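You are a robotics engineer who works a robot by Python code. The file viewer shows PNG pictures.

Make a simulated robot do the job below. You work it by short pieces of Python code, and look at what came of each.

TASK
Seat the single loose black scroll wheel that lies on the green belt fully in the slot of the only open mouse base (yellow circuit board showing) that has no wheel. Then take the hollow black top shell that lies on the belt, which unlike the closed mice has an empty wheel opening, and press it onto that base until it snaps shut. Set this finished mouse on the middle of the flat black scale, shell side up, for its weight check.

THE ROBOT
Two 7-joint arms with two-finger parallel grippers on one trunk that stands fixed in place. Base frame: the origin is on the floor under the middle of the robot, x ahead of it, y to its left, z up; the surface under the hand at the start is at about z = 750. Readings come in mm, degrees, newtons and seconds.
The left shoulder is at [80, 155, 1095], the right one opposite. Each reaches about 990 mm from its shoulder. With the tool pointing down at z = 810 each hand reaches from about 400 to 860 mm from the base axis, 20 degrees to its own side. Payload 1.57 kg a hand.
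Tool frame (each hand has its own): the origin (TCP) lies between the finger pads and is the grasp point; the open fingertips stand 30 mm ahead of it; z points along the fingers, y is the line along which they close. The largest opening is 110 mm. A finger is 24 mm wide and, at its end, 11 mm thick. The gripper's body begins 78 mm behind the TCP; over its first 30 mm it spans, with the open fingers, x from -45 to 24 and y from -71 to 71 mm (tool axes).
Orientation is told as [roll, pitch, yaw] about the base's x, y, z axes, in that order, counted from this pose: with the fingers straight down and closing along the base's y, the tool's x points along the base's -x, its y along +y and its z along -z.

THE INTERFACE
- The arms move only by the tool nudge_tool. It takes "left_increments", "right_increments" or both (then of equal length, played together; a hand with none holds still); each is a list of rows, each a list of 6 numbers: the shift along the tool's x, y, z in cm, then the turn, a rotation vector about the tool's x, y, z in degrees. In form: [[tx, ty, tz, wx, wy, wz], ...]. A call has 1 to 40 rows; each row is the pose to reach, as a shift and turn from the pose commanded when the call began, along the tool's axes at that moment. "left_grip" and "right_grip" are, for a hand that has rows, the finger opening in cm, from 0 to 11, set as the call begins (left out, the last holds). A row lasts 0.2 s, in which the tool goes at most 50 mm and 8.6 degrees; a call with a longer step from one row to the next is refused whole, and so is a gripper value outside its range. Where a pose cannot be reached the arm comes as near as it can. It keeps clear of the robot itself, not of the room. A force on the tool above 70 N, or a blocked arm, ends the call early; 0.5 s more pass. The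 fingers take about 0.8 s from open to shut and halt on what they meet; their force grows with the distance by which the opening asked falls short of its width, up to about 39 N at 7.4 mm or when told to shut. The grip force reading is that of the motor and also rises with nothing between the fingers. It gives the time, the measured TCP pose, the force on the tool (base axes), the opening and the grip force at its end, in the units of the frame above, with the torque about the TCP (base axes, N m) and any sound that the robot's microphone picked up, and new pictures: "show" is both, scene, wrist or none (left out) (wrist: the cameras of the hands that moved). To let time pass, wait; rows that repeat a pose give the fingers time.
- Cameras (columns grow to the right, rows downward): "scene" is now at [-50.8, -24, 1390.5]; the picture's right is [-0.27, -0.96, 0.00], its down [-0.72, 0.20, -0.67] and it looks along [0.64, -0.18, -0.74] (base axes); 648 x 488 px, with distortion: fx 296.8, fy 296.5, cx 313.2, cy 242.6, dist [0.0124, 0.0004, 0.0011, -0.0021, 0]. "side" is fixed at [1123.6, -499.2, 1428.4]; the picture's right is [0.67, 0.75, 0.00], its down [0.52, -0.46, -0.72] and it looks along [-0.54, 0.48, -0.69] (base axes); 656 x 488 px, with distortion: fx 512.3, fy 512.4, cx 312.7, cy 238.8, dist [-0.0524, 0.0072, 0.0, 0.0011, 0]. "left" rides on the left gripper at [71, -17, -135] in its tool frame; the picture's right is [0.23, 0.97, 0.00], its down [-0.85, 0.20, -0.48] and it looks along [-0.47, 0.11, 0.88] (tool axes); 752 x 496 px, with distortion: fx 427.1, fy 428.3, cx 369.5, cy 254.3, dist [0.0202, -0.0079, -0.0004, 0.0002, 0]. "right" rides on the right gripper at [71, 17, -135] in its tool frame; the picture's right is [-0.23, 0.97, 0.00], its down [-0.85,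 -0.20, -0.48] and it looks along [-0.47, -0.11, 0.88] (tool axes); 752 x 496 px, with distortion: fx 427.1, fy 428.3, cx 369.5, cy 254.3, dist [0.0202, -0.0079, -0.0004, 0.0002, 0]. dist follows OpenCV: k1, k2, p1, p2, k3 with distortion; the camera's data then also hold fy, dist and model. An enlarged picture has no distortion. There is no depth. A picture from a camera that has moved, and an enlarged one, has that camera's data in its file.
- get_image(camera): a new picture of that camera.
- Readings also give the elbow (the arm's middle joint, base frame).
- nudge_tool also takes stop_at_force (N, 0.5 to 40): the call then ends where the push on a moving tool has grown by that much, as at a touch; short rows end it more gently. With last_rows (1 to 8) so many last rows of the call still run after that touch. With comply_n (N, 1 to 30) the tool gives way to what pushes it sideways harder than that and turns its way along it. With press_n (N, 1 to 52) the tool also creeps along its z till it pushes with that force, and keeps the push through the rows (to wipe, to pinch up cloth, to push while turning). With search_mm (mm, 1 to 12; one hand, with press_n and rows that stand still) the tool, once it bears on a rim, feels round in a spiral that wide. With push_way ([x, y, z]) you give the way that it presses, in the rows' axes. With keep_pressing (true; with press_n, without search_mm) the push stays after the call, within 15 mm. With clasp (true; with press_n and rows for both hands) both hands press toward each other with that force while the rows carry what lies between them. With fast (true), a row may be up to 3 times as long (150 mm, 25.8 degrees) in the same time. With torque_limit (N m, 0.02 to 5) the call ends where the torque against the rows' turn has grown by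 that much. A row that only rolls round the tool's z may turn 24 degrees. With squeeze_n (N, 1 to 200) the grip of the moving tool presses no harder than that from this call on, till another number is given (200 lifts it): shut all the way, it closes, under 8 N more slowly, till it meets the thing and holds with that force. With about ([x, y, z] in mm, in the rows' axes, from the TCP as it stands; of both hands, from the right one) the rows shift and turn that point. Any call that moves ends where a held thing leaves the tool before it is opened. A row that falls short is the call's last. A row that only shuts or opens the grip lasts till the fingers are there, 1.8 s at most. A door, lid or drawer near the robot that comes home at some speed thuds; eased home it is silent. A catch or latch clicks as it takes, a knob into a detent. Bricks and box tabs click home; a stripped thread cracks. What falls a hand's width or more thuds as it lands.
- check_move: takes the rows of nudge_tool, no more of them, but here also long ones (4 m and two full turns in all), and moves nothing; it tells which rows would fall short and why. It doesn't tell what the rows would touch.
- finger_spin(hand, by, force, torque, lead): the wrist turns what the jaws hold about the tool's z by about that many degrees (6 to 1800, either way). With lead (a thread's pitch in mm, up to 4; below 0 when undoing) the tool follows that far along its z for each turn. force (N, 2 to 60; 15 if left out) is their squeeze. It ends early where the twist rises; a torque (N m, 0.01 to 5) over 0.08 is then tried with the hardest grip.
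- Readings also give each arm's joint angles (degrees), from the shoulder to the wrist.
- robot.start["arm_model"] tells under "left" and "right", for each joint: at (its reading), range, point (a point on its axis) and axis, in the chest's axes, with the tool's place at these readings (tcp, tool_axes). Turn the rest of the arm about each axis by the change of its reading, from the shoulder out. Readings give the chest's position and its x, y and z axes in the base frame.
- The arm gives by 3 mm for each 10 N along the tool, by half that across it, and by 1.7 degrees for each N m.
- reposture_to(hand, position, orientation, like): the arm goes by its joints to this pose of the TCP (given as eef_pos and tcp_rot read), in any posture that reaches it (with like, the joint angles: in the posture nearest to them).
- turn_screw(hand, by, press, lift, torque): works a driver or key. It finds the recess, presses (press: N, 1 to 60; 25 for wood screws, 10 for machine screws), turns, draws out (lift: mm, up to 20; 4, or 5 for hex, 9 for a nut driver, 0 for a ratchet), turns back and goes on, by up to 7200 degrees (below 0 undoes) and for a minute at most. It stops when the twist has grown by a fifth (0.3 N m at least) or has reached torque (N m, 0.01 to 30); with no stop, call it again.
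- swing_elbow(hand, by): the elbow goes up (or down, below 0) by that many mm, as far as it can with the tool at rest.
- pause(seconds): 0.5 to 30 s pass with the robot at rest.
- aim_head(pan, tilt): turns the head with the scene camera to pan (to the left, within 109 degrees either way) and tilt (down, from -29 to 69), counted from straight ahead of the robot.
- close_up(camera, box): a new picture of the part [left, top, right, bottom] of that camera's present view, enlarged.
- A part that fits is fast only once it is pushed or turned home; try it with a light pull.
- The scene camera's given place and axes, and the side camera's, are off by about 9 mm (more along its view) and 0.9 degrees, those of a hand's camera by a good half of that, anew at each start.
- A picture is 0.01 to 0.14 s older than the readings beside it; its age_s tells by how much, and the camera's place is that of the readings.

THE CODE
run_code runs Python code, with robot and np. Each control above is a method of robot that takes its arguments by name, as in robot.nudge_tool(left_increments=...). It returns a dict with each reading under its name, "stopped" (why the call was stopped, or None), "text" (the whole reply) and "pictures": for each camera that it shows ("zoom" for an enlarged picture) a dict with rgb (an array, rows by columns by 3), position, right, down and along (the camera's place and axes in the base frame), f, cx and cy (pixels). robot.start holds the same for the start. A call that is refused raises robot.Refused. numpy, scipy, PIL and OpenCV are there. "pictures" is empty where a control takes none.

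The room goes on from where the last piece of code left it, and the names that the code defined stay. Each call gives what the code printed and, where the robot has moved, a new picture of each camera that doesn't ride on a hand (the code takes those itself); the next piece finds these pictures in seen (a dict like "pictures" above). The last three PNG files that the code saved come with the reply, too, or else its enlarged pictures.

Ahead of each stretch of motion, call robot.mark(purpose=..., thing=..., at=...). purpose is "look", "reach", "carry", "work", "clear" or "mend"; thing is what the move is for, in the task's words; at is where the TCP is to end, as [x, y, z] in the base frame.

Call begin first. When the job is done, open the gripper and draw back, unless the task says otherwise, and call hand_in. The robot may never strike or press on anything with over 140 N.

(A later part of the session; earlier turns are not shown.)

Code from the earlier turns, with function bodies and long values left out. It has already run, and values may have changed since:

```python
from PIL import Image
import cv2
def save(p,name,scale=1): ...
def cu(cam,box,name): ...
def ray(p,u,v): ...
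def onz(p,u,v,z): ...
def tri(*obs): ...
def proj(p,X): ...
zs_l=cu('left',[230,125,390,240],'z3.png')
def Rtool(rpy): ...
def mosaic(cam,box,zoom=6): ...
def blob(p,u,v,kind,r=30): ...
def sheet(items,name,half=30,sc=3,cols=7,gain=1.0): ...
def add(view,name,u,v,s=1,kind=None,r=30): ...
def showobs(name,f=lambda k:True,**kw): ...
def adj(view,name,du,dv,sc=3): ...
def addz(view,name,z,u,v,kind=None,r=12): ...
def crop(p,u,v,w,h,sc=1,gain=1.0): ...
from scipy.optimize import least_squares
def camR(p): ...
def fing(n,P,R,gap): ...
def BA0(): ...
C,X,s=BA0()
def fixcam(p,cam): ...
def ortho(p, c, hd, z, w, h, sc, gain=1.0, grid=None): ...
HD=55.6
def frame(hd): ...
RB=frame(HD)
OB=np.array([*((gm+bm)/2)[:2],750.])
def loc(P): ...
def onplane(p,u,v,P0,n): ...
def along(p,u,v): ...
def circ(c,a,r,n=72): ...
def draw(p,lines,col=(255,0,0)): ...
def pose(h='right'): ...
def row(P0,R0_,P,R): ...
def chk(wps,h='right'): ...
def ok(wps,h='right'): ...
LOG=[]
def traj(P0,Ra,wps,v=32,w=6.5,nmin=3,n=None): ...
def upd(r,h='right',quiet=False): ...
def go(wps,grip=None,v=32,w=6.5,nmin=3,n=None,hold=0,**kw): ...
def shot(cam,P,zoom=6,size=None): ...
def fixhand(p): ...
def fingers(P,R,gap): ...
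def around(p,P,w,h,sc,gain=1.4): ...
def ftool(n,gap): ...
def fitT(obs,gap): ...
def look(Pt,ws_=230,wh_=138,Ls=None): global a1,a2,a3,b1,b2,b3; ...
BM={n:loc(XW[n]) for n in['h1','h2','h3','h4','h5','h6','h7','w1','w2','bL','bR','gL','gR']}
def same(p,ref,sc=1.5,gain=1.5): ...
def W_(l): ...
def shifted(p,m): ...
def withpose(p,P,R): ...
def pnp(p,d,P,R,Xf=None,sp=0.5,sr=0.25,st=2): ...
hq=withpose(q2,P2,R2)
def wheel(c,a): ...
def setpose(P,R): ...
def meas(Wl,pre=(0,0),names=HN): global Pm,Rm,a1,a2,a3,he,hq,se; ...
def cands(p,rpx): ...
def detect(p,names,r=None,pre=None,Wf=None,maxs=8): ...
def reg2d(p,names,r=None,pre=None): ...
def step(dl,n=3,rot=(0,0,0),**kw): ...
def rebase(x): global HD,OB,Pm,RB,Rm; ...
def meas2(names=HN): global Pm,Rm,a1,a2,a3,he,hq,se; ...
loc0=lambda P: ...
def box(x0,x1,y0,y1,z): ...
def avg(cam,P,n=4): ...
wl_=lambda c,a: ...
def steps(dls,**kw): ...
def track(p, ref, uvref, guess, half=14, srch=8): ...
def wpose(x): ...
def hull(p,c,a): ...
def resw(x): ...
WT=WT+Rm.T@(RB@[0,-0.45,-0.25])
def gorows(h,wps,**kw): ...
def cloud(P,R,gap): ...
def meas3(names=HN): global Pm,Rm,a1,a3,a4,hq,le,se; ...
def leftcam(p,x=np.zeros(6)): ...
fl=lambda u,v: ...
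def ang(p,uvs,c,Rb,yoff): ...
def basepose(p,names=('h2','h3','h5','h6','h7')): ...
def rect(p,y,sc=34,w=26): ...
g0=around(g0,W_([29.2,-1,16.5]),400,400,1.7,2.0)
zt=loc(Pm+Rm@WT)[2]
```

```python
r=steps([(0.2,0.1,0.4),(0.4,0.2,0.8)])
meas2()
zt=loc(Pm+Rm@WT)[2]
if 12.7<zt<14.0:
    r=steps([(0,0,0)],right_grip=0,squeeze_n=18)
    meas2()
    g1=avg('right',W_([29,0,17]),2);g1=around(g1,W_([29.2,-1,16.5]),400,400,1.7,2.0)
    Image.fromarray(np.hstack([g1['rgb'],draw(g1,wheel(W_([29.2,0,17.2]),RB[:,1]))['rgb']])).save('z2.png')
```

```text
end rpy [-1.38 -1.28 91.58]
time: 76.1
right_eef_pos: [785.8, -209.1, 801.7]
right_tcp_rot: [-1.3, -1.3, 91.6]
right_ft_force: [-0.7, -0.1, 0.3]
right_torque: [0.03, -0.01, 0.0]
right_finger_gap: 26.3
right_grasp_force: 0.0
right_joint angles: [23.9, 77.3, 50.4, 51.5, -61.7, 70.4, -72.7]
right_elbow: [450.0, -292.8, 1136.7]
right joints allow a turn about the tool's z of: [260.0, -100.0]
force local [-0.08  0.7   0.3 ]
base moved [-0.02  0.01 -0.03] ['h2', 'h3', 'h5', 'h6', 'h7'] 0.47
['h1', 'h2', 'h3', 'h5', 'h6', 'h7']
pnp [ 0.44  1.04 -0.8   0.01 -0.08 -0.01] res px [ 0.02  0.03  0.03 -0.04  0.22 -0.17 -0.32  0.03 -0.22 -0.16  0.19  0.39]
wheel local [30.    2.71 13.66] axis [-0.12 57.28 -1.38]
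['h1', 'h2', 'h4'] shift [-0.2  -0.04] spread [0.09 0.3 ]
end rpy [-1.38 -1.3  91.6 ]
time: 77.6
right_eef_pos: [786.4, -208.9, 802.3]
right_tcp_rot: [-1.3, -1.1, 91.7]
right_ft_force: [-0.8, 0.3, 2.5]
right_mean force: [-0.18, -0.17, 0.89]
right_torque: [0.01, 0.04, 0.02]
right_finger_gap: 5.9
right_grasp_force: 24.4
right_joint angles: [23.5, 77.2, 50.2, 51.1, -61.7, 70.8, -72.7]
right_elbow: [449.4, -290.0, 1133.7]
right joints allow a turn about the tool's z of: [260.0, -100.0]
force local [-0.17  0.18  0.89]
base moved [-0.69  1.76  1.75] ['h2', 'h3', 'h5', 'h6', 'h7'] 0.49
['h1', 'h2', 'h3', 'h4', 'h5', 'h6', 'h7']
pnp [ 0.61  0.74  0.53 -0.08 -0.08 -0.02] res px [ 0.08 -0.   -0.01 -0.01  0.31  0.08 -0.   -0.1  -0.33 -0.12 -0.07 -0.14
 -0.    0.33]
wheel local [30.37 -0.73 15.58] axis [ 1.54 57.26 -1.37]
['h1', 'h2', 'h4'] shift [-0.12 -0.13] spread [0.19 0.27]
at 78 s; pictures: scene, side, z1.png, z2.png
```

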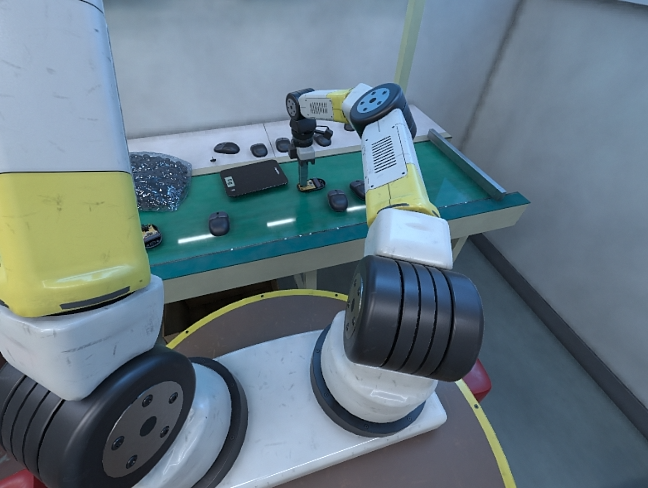

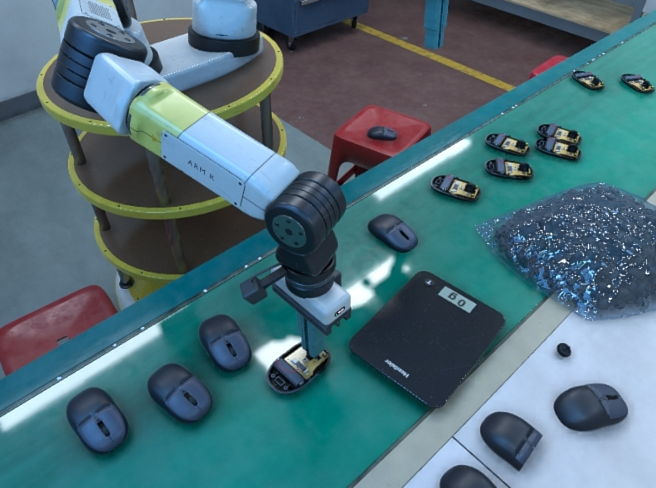

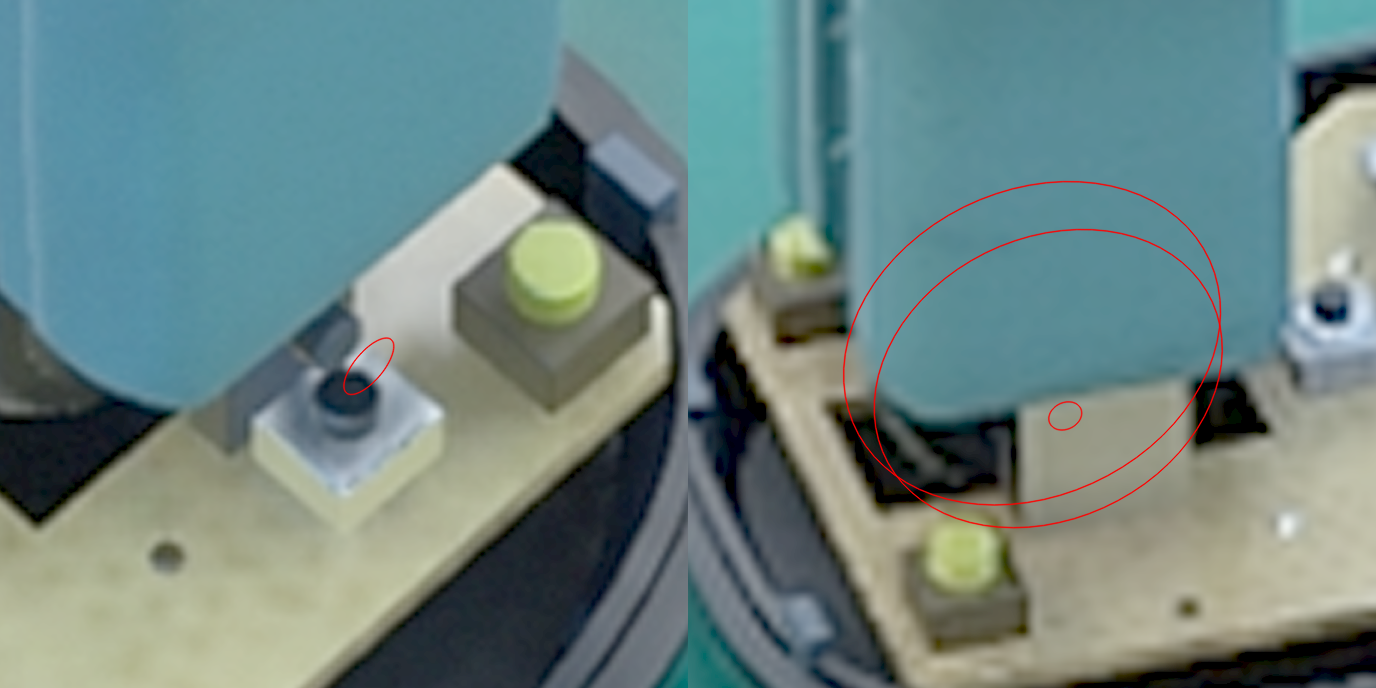

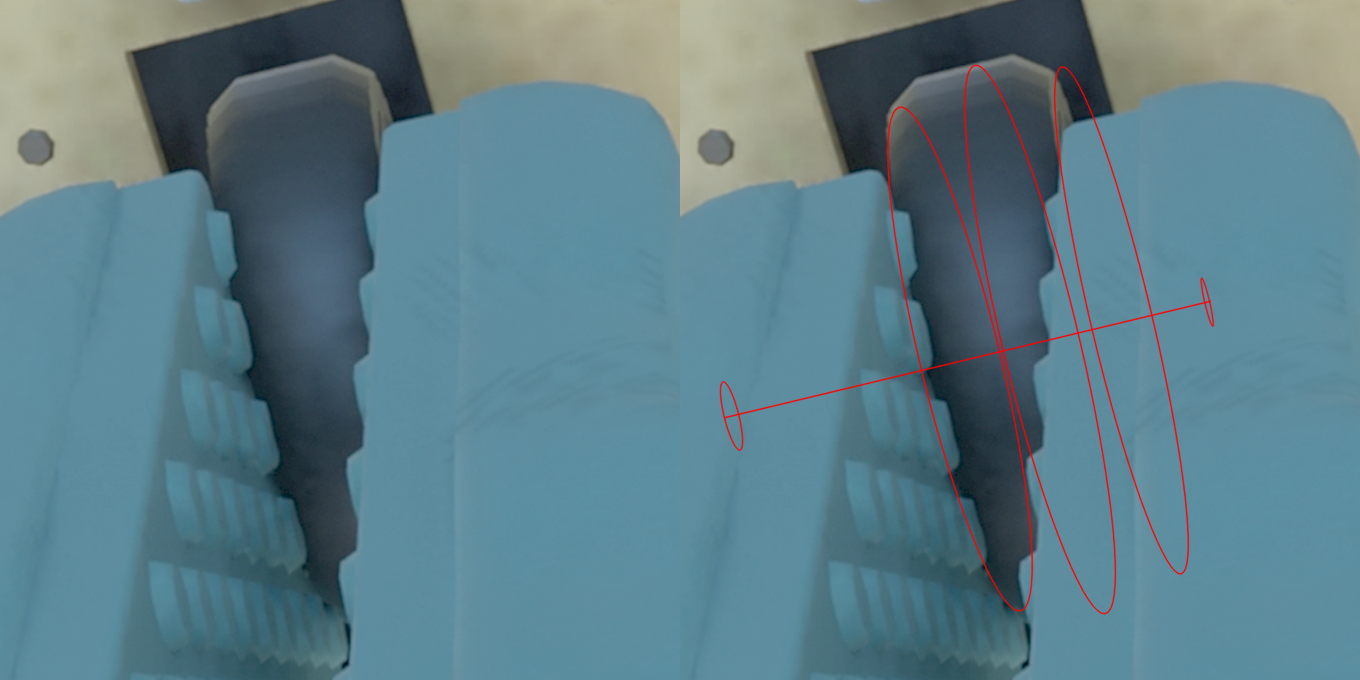

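```python
import inspect
print(OB,HD,RB)
print(pose('right'))
```

```text
[ 789.31 -238.12  750.  ] 93.18985026672377 [[-0.06 -1.    0.  ]
 [ 1.   -0.06  0.  ]
 [ 0.    0.    1.  ]]
(array([ 787.01, -208.16,  802.83]), array([[ 0.03, -1.  ,  0.02],
       [-1.  , -0.03,  0.02],
       [-0.02, -0.02, -1.  ]]))
at 78 s; pictures: none, as the robot has not moved
```

```python
meas2()
p=robot.get_image(camera='side')['pictures']['side'];q=robot.get_image(camera='scene')['pictures']['scene']
Image.fromarray(np.hstack([p['rgb'],q['rgb']])).save('z3.png')
print(WT, BM)
```

```text
base moved [-0.05 -0.04  0.02] ['h2', 'h3', 'h5', 'h6', 'h7'] 0.34
['h1', 'h2', 'h3', 'h4', 'h5', 'h6', 'h7']
pnp [ 0.02  0.01 -0.09 -0.04 -0.05 -0.01] res px [ 0.06 -0.1  -0.05 -0.09  0.26  0.2  -0.03 -0.01 -0.26 -0.17 -0.04 -0.04
  0.04  0.23]
wheel local [30.4  -0.75 15.49] axis [ 1.56 57.26 -1.42]
['h1', 'h2', 'h4'] shift [-0.18 -0.07] spread [0.09 0.13]
[ 0.3  -0.46 37.27] {'h1': array([-4.9 , 18.96,  9.84]), 'h2': array([ 9.16, 16.94,  9.82]), 'h3': array([9.18, 7.94, 9.79]), 'h4': array([27.15, 18.93,  9.88]), 'h5': array([ 20.12, -12.16,   9.87]), 'h6': array([ 11.1 , -17.15,   9.82]), 'h7': array([ -6.88, -22.14,   9.85]), 'w1': array([19.22, 13.16,  9.85]), 'w2': array([ 8.11, -9.96,  9.85]), 'bL': array([-39.81,  13.97,   8.8 ]), 'bR': array([-39.81, -14.12,   8.71]), 'gL': array([39.81, 15.69, 15.01]), 'gR': array([ 39.8 , -15.54,  15.13])}
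at 78 s; pictures: z1.png, z2.png, z3.png
```

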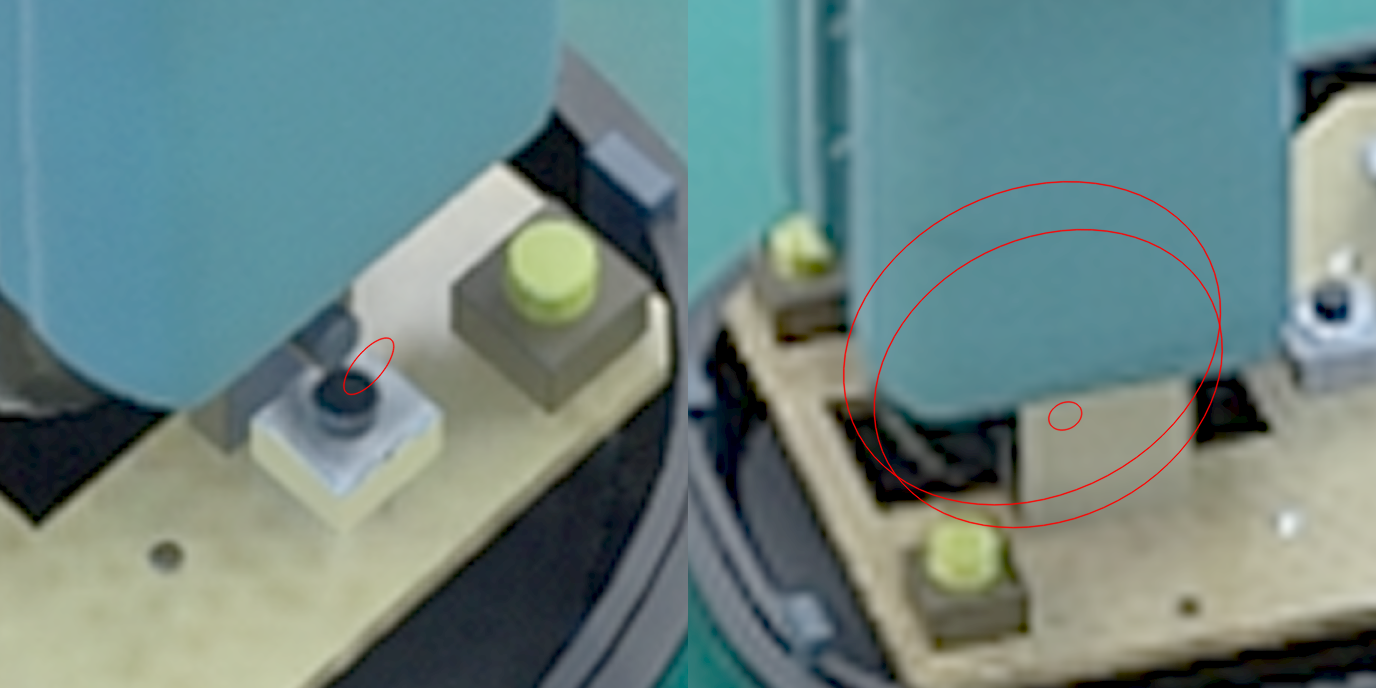

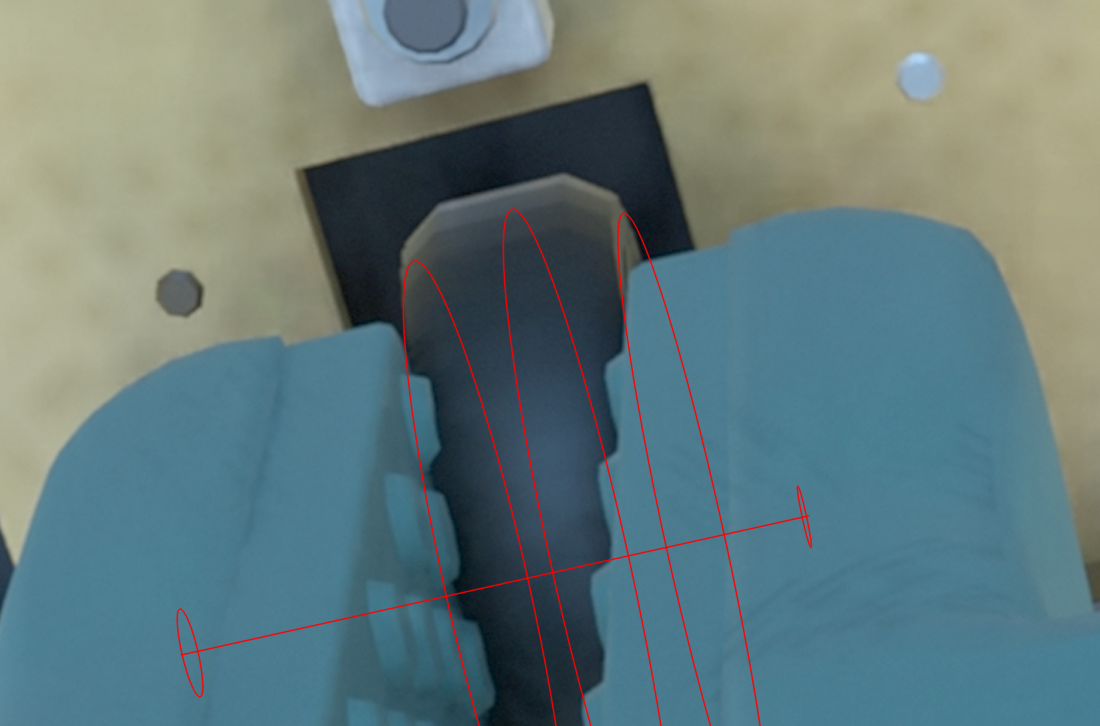

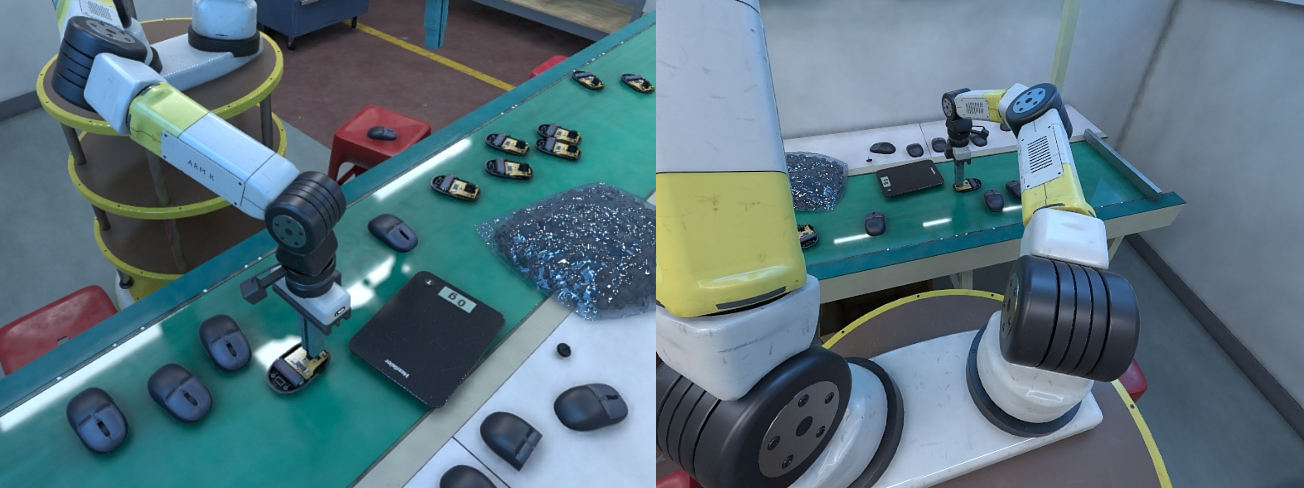

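```python
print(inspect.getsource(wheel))
print(LOG[-1]['right_ft_force'])
robot.mark(purpose='mend',thing='scroll wheel',at=[float(x) for x in Pm+[0,0,1]])
r=steps([(0,0,0.8),(0,0,0.8),(0,0,0.8)],right_grip=2.9)
meas2()
```

```text
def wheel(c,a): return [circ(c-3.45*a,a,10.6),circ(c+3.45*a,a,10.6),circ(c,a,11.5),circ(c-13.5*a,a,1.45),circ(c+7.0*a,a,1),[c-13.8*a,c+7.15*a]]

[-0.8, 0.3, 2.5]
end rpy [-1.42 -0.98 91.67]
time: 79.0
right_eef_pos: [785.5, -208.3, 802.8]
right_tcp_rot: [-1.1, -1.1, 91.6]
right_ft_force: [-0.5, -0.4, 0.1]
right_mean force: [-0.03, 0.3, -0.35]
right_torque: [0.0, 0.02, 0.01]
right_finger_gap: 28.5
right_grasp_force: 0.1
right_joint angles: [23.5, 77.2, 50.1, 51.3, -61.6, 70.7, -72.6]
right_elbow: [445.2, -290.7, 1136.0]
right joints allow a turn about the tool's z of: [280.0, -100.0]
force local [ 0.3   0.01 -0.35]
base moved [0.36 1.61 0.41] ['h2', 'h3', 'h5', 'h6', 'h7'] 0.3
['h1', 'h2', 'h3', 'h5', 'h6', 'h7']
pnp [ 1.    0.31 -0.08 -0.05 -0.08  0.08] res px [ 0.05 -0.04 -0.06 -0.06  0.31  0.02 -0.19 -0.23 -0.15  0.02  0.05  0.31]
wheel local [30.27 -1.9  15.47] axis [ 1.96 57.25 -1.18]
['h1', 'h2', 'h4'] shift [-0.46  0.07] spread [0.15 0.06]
at 79 s; pictures: scene, side, z1.png, z2.png
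```

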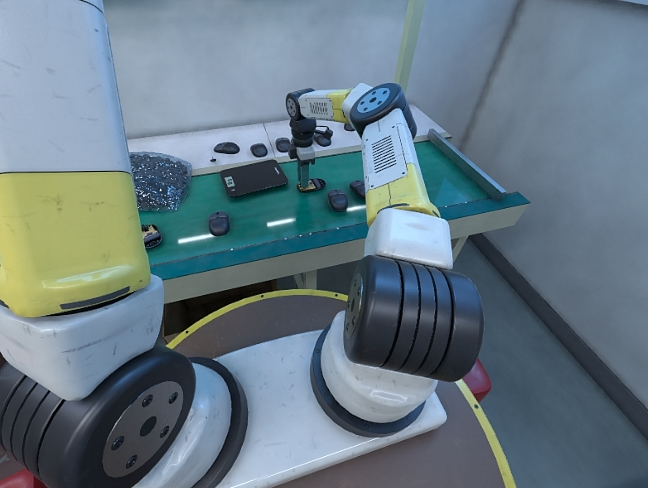

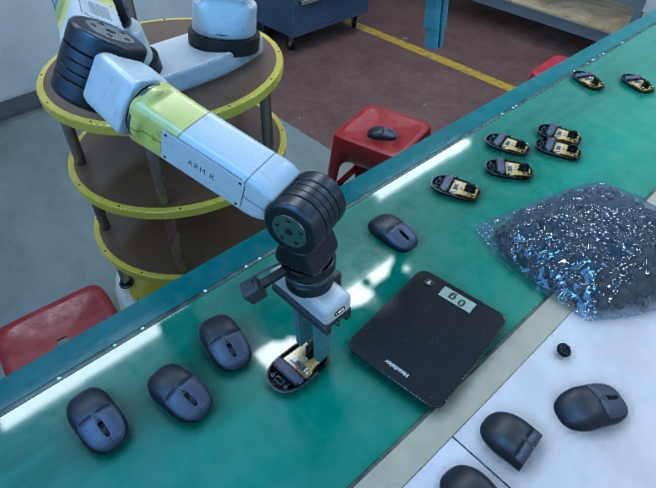

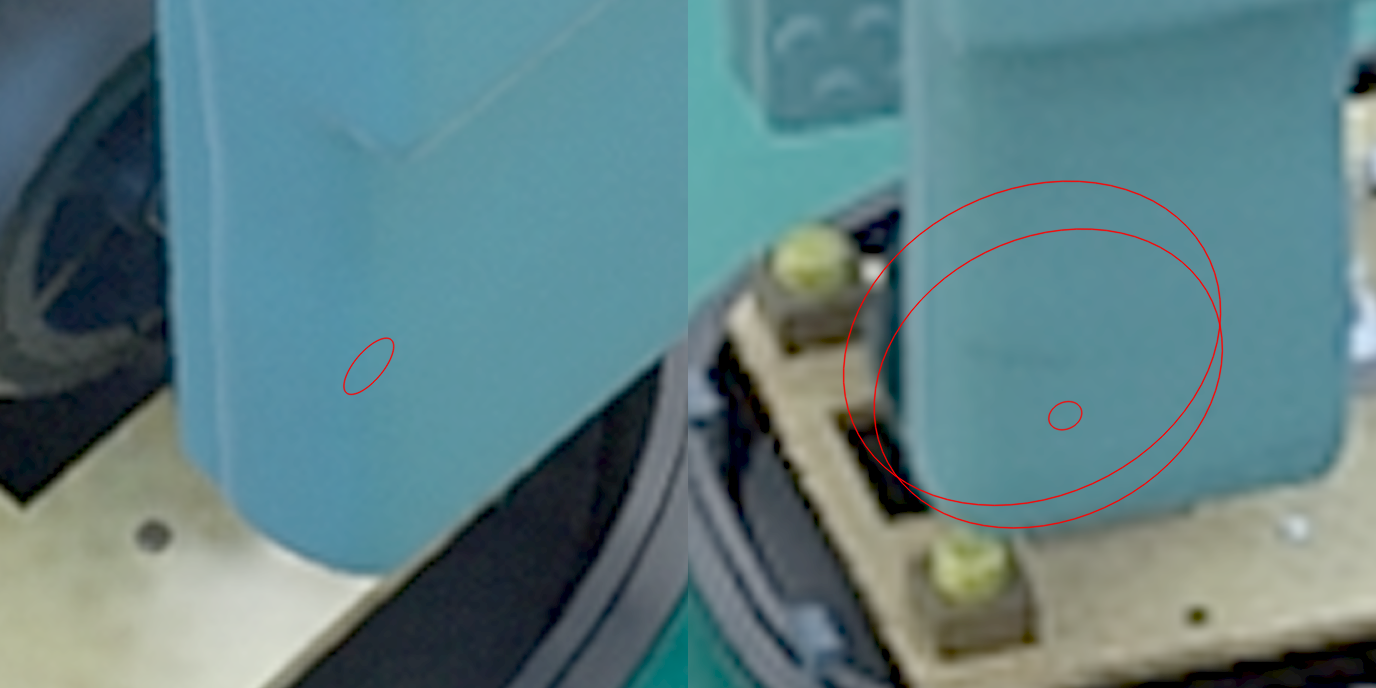

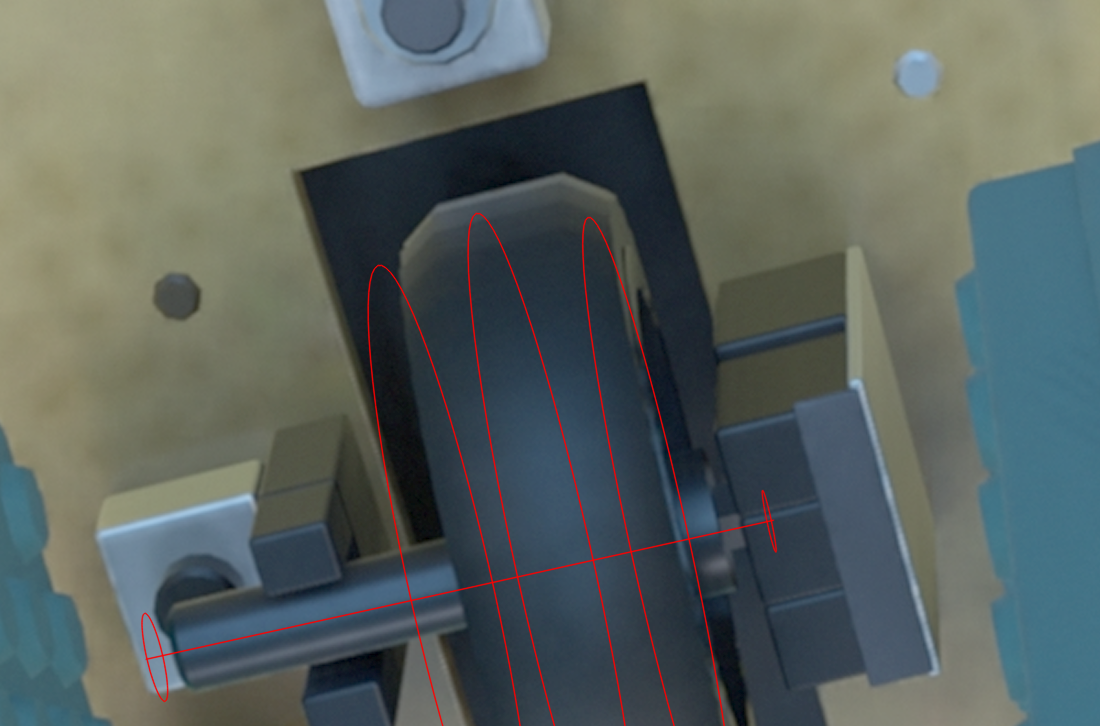

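```python
hq_before=hq
for nm,(u,v),z in [('axle end',(182,645),17.2),('button',(195,598),15.2),('switch corner',(98,535),13.5),('collar',(728,545),17.2),('enc in',(745,518),21.8),('enc out',(897,530),21.8),('fork out',(258,570),19.2)]:
    print(nm,loc(onz(hq,u,v,750+z)))
robot.mark(purpose='work',thing='scroll wheel',at=[float(x) for x in Pm+[0.3,0,-5]])
r=steps([(-0.3,-0.2,-1.5),(-0.6,-0.3,-3.5),(-0.8,-0.3,-5.0)],stop_at_force=4)
meas2()
```

```text
axle end [ 29.08 -14.07  17.2 ]
button [ 28.38 -13.6   15.2 ]
switch corner [ 26.11 -16.36  13.5 ]
collar [30.24  3.83 17.2 ]
enc in [27.71  5.12 21.8 ]
enc out [29.3   9.56 21.8 ]
fork out [ 26.48 -10.51  19.2 ]
end rpy [-1.18 -1.05 91.69]
time: 79.9
right_eef_pos: [786.4, -207.3, 797.8]
right_tcp_rot: [-1.1, -1.1, 91.6]
right_ft_force: [0.0, -0.1, 0.4]
right_torque: [0.02, 0.01, 0.03]
right_finger_gap: 28.5
right_grasp_force: 0.1
right_joint angles: [23.5, 77.6, 49.9, 51.1, -61.7, 70.4, -72.7]
right_elbow: [446.4, -289.8, 1133.4]
right joints allow a turn about the tool's z of: [260.0, -100.0]
force local [-0.1   0.01  0.4 ]
base moved [ 0.09  0.05 -0.14] ['h2', 'h3', 'h5', 'h6', 'h7'] 0.44
['h1', 'h2', 'h3', 'h5', 'h6', 'h7']
pnp [ 0.28 -0.15 -0.14 -0.05 -0.05 -0.01] res px [ 0.07 -0.05 -0.07 -0.03  0.32  0.05 -0.24 -0.1  -0.1  -0.18  0.04  0.39]
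wheel local [30.7  -2.07 10.41] axis [ 1.91 57.25 -1.15]
['h1', 'h2', 'h4'] shift [-0.21 -0.14] spread [0.17 0.19]
at 80 s; pictures: scene, side, z1.png, z2.png
```

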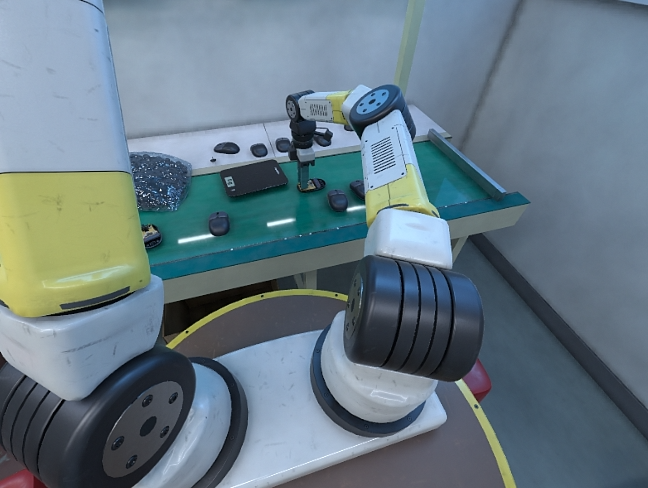

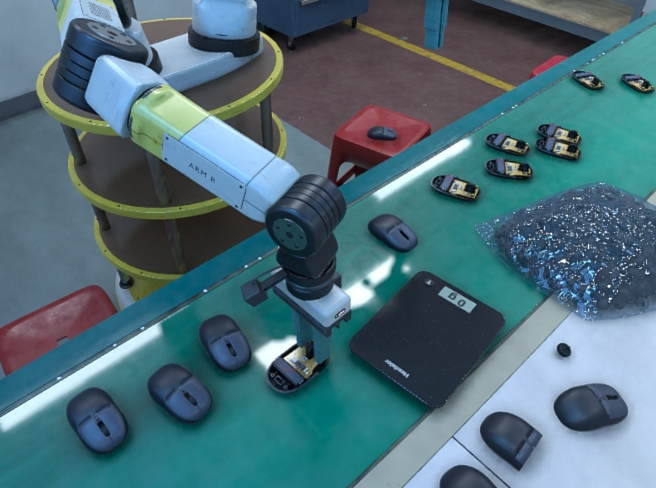

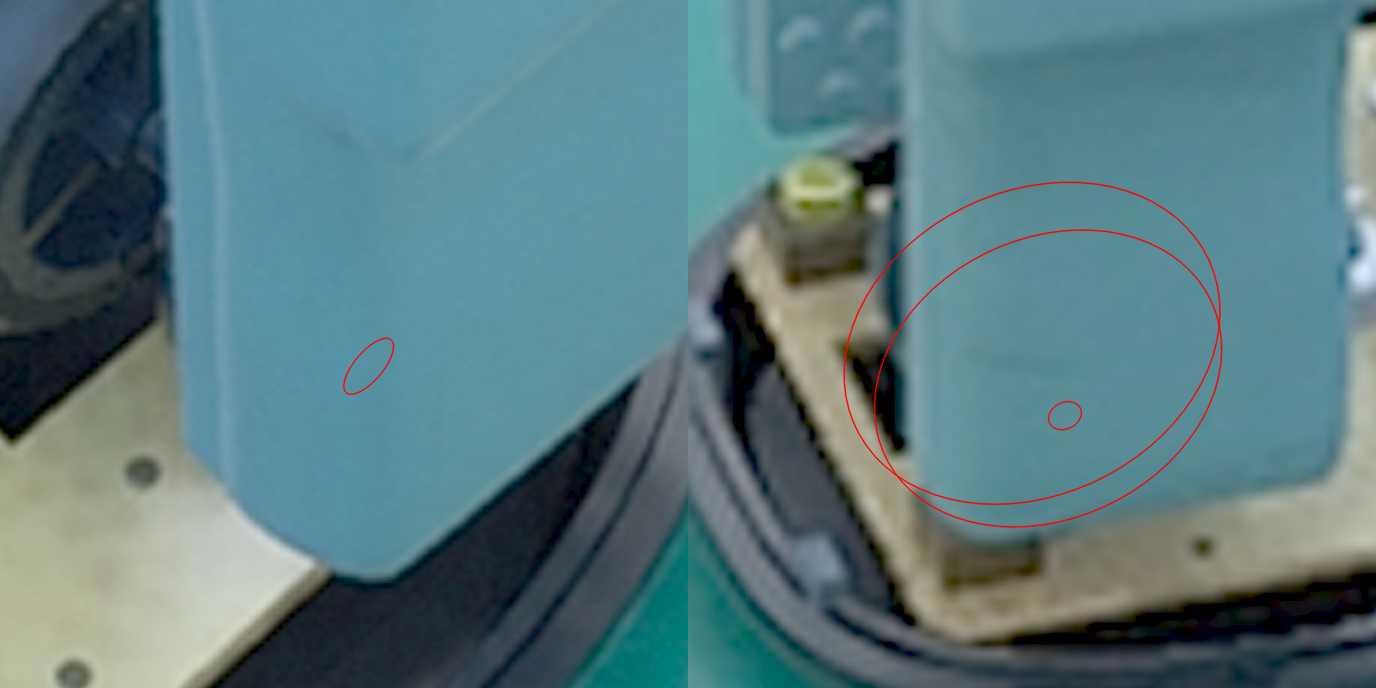

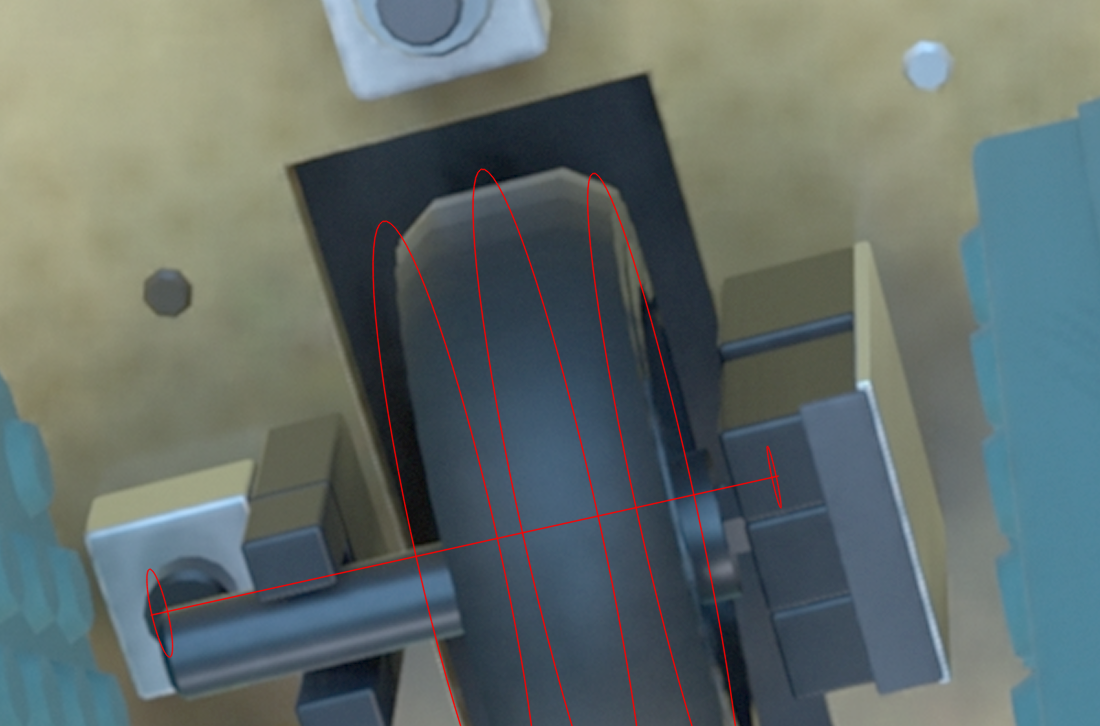

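```python
hq_before=hq
robot.mark(purpose='work',thing='scroll wheel',at=[float(x) for x in Pm+[0,0,-1]])
r=steps([(-0.3,0,-1.0)]*4,right_grip=1.6,squeeze_n=24)
meas2()
save(draw(hq,wheel(W_([29.2,0,17.2]),RB[:,1])),'z2.png')
```

```text
end rpy [-1.15 -1.05 91.59]
time: 80.9
right_eef_pos: [786.4, -207.2, 797.9]
right_tcp_rot: [-1.3, -1.0, 91.7]
right_ft_force: [-2.0, -0.2, 2.4]
right_mean force: [-0.43, -0.16, 0.94]
right_torque: [-0.01, 0.06, 0.0]
right_finger_gap: 21.3
right_grasp_force: 20.0
right_joint angles: [23.4, 77.6, 49.9, 51.1, -61.7, 70.3, -72.7]
right_elbow: [447.6, -288.2, 1131.2]
right joints allow a turn about the tool's z of: [260.0, -100.0]
force local [-0.13  0.44  0.94]
base moved [0.1  0.27 0.03] ['h2', 'h3', 'h5', 'h6', 'h7'] 0.49
['h1', 'h2', 'h3', 'h5', 'h6', 'h7']
pnp [ 0.22 -0.32 -0.26 -0.04 -0.06 -0.02] res px [ 0.09 -0.08 -0.05  0.05  0.25 -0.07 -0.32 -0.13 -0.14 -0.08  0.11  0.44]
wheel local [30.48 -2.43 10.39] axis [ 1.85 57.25 -1.36]
['h1', 'h2', 'h4'] shift [-0.39 -0.42] spread [0.11 0.18]
at 81 s; pictures: scene, side, z1.png, z2.png
```

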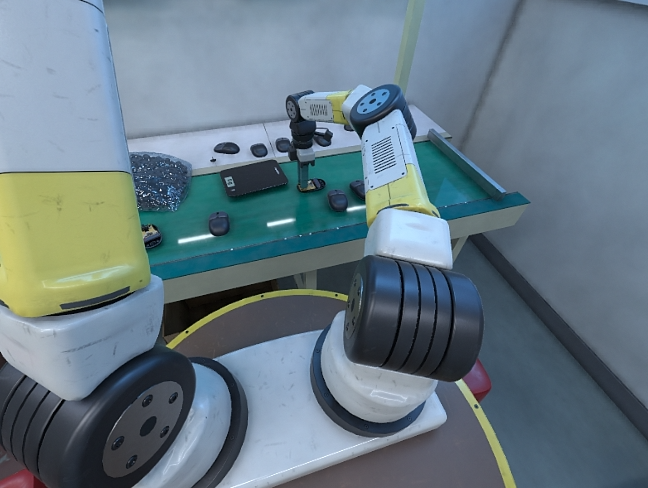

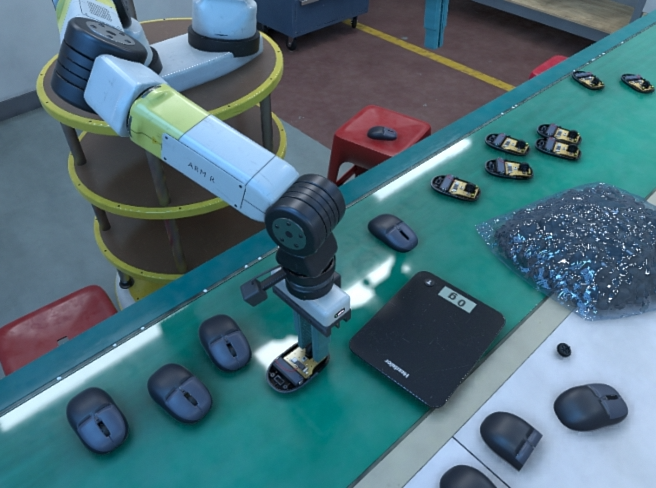

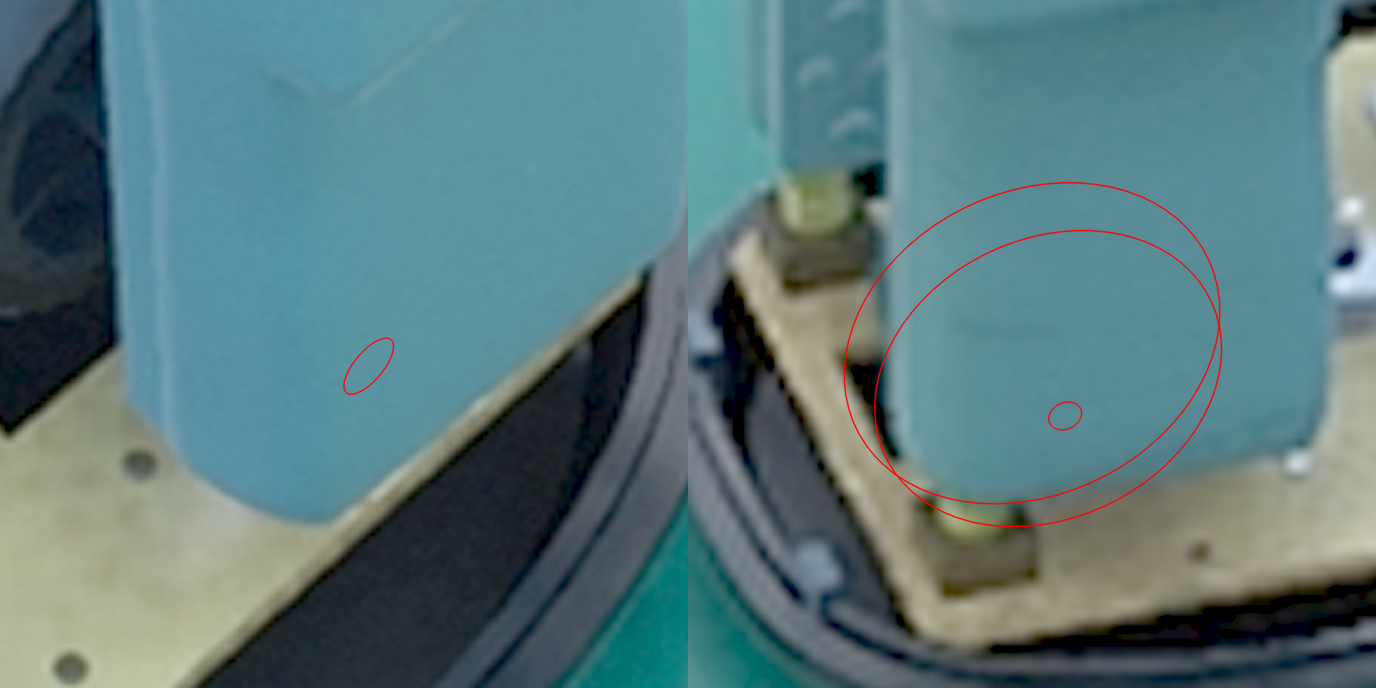

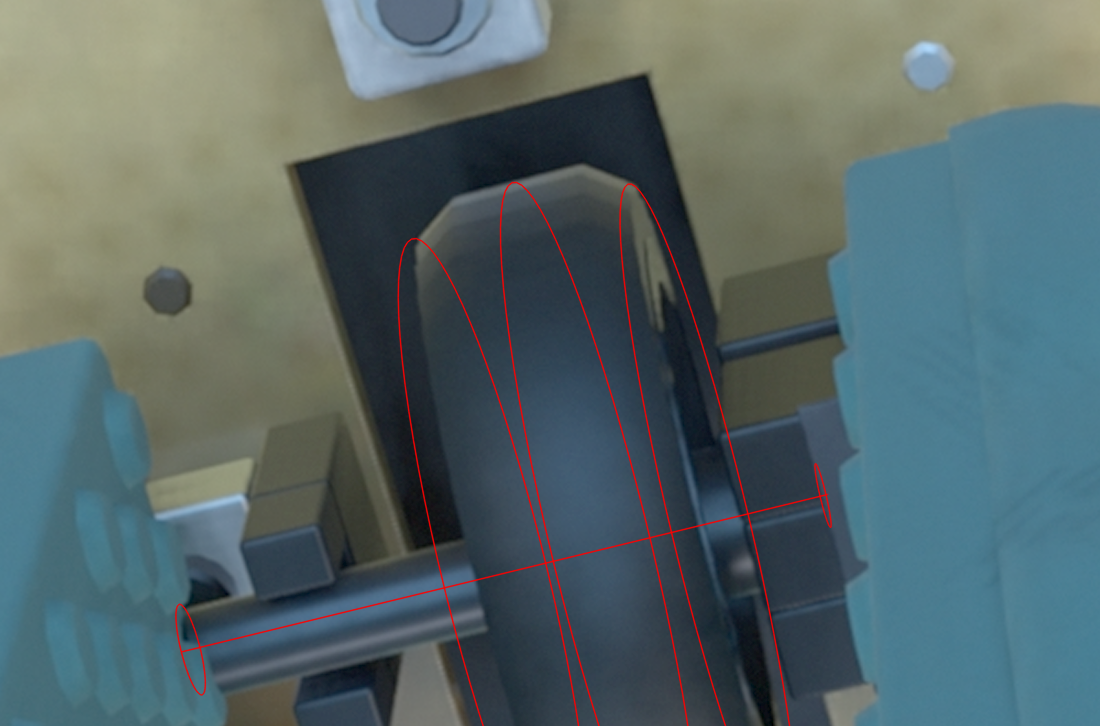

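```python
hq_home=hq
sS=avg('side',[677,90,762]);sH=avg('scene',[677,90,762])
ims=[around(sS,[677,90,762],440,330,1.6,1.9)['rgb'],around(sH,[677,90,762],264,198,2.667,1.9)['rgb']]
print([i.shape for i in ims])
h=min(i.shape[0] for i in ims)
Image.fromarray(np.hstack([i[:h] for i in ims])).save('z1.png')
print(zs_l.keys(), zs_l['position'], C['L0']['position'], C['L0']['rgb'].shape, proj(C['L0'],[677,90,762]), proj(C['R0'],[677,90,762]))
save(around(C['L0'],[677,90,762],1200,1000,0.9,1.9),'z2.png')
pl=robot.get_image(camera='left')['pictures']['left'];save(pl,'z3.png')
```

```text
[(528, 704, 3), (528, 704, 3)]
dict_keys(['position', 'right', 'down', 'along', 'f', 'cx', 'cy', 'age_s', 'rgb']) [ 519.4  114.7 1179.5] [ 522.    116.41 1171.65] (2520, 4512, 3) [1855.91 1117.81] [5520.04  336.61]
at 81 s; pictures: z1.png, z2.png, z3.png
```

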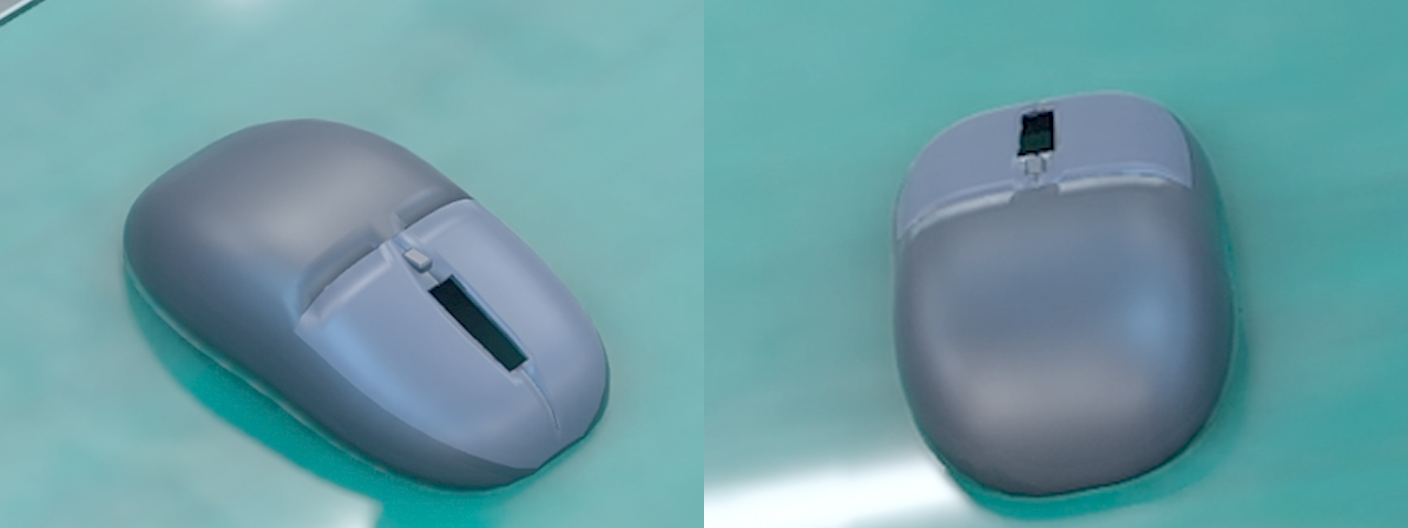

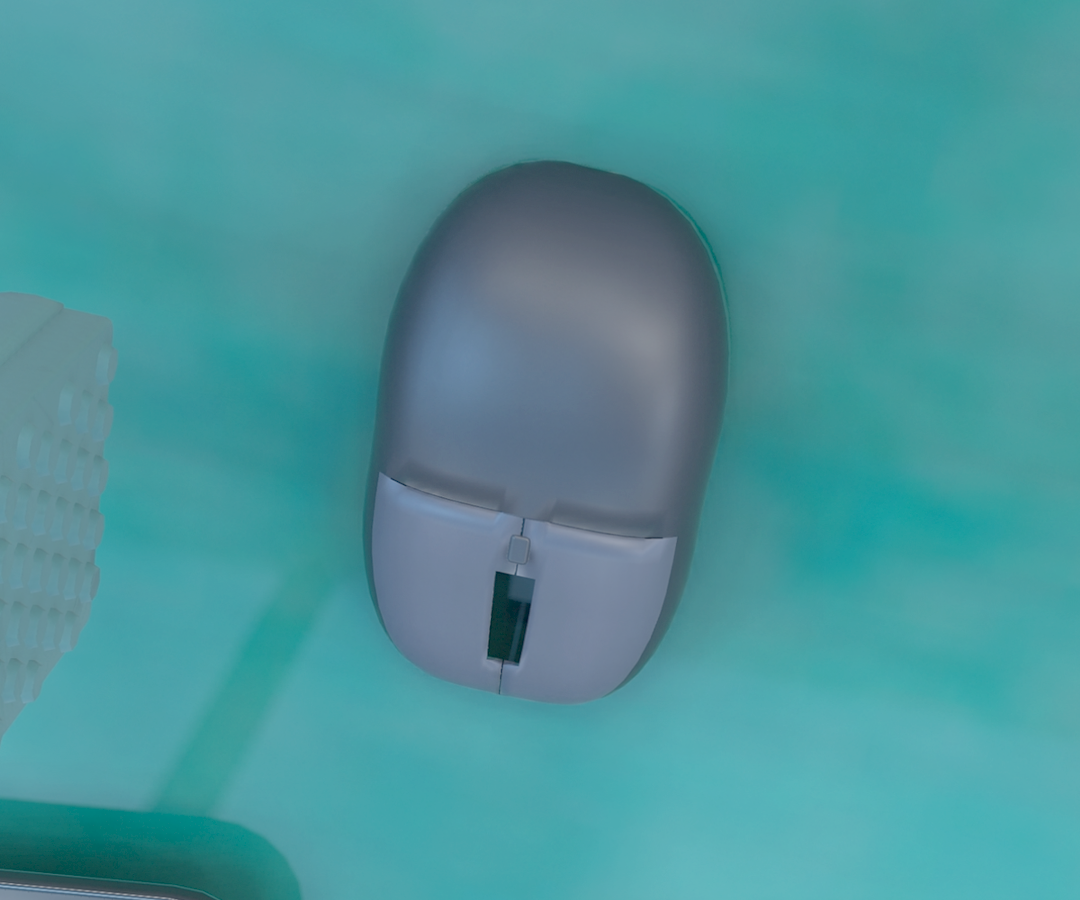

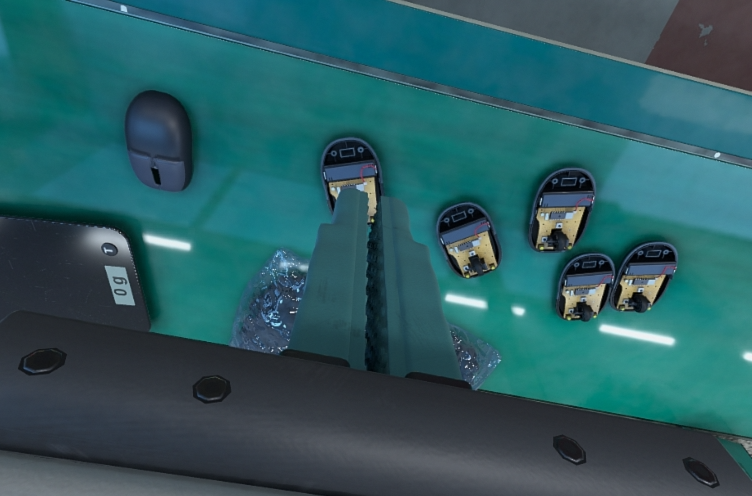

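```python
vS=around(sS,[677,90,762],440,330,1.6,1.9);vH=around(sH,[677,90,762],264,198,2.667,1.9);vL=around(C['L0'],[677,90,762],1200,1000,0.9,1.9)
pts={'oRR':[(429,290),(1018-704,156),(496,572)],'oRL':[(452,274),(1055-704,151),(535,579)],'oFR':[(509,372),(1022-704,116),(488,657)],'oFL':[(528,358),(1054-704,111),(519,664)],
'btn':[(417.5,258),(1034-704,167),(519,548.5)],'pR':[(295,329),(1193-704,187),(380,473)],'pL':[None,(897-704,238),(677,537)],'seamR':[(384,240),None,(524,519)],'seamF':[(557,428),None,(499.5,692)]}
SP={}
for k,v in pts.items():
    obs=[(p,*uv) for p,uv in zip([vS,vH,vL],v) if uv]
    f=lambda x:np.concatenate([proj(p,x)-np.array([u,w]) for p,u,w in obs])
    s=least_squares(f,[690,90,770]);SP[k]=s.x;print(k,s.x,np.abs(s.fun).max().round(1))
```

```text
oRR [698.31  89.42 771.9 ] 22.5
oRL [699.03  91.11 771.94] 23.6
oFR [719.62  89.87 764.17] 19.1
oFL [720.31  91.07 764.51] 19.7
btn [692.29  90.35 774.  ] 1.0
pR [686.12  62.32 767.51] 1.7
pL [685.54 118.11 768.23] 0.0
seamR [685.38  89.61 774.69] 4.6
seamF [731.42  90.27 755.7 ] 1.2
at 81 s; pictures: none, as the robot has not moved
```

```python
pts['oRR'][1],pts['oRL'][1]=pts['oRL'][1],pts['oRR'][1];pts['oFR'][1],pts['oFL'][1]=pts['oFL'][1],pts['oFR'][1]
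for k,v in pts.items():
    obs=[(p,*uv) for p,uv in zip([vS,vH,vL],v) if uv]
    f=lambda x:np.concatenate([proj(p,x)-np.array([u,w]) for p,u,w in obs])
    s=least_squares(f,[690,90,770]);SP[k]=s.x;print(k,s.x,np.abs(s.fun).max().round(1))
def grid(im,sc,step=10):
    im=np.ascontiguousarray(im.copy());H,W=im.shape[:2]
    for i in range(-20,21):
        for j in range(-20,21):
            u=int(W/2+i*step*sc);v=int(H/2+j*step*sc)
            if 0<=u<W and 0<=v<H: cv2.circle(im,(u,v),2 if (i==0 or j==0) else 1,(255,0,0),-1)
    return im
c0=[680,90.2]
ims=[grid(ortho(p,c0,0,750,130,90,5,1.9),5) for p in (sS,sH,C['L0'])]
ims.append(grid(ortho(C['L0'],c0,0,768,130,90,5,1.9),5))
Image.fromarray(np.vstack([np.hstack(ims[:2]),np.hstack(ims[2:])])).save('z1.png')
mS=avg('side',[675,-300,765]);mH=avg('scene',[675,-300,765])
ims=[around(mS,[675,-300,765],520,440,1.4,2.2)['rgb'],around(mH,[675,-300,765],260,220,2.8,2.2)['rgb']]
h=min(i.shape[0] for i in ims)
Image.fromarray(np.hstack([i[:h] for i in ims])).save('z2.png')
```

```text
oRR [698.73  86.72 771.87] 1.2
oRL [698.61  93.81 771.96] 0.9
oFR [720.    87.45 764.3 ] 1.5
oFL [719.94  93.49 764.39] 0.7
btn [692.29  90.35 774.  ] 1.0
pR [686.12  62.32 767.51] 1.7
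pL [685.54 118.11 768.23] 0.0
seamR [685.38  89.61 774.69] 4.6
seamF [731.42  90.27 755.7 ] 1.2
at 81 s; pictures: z1.png, z2.png
```

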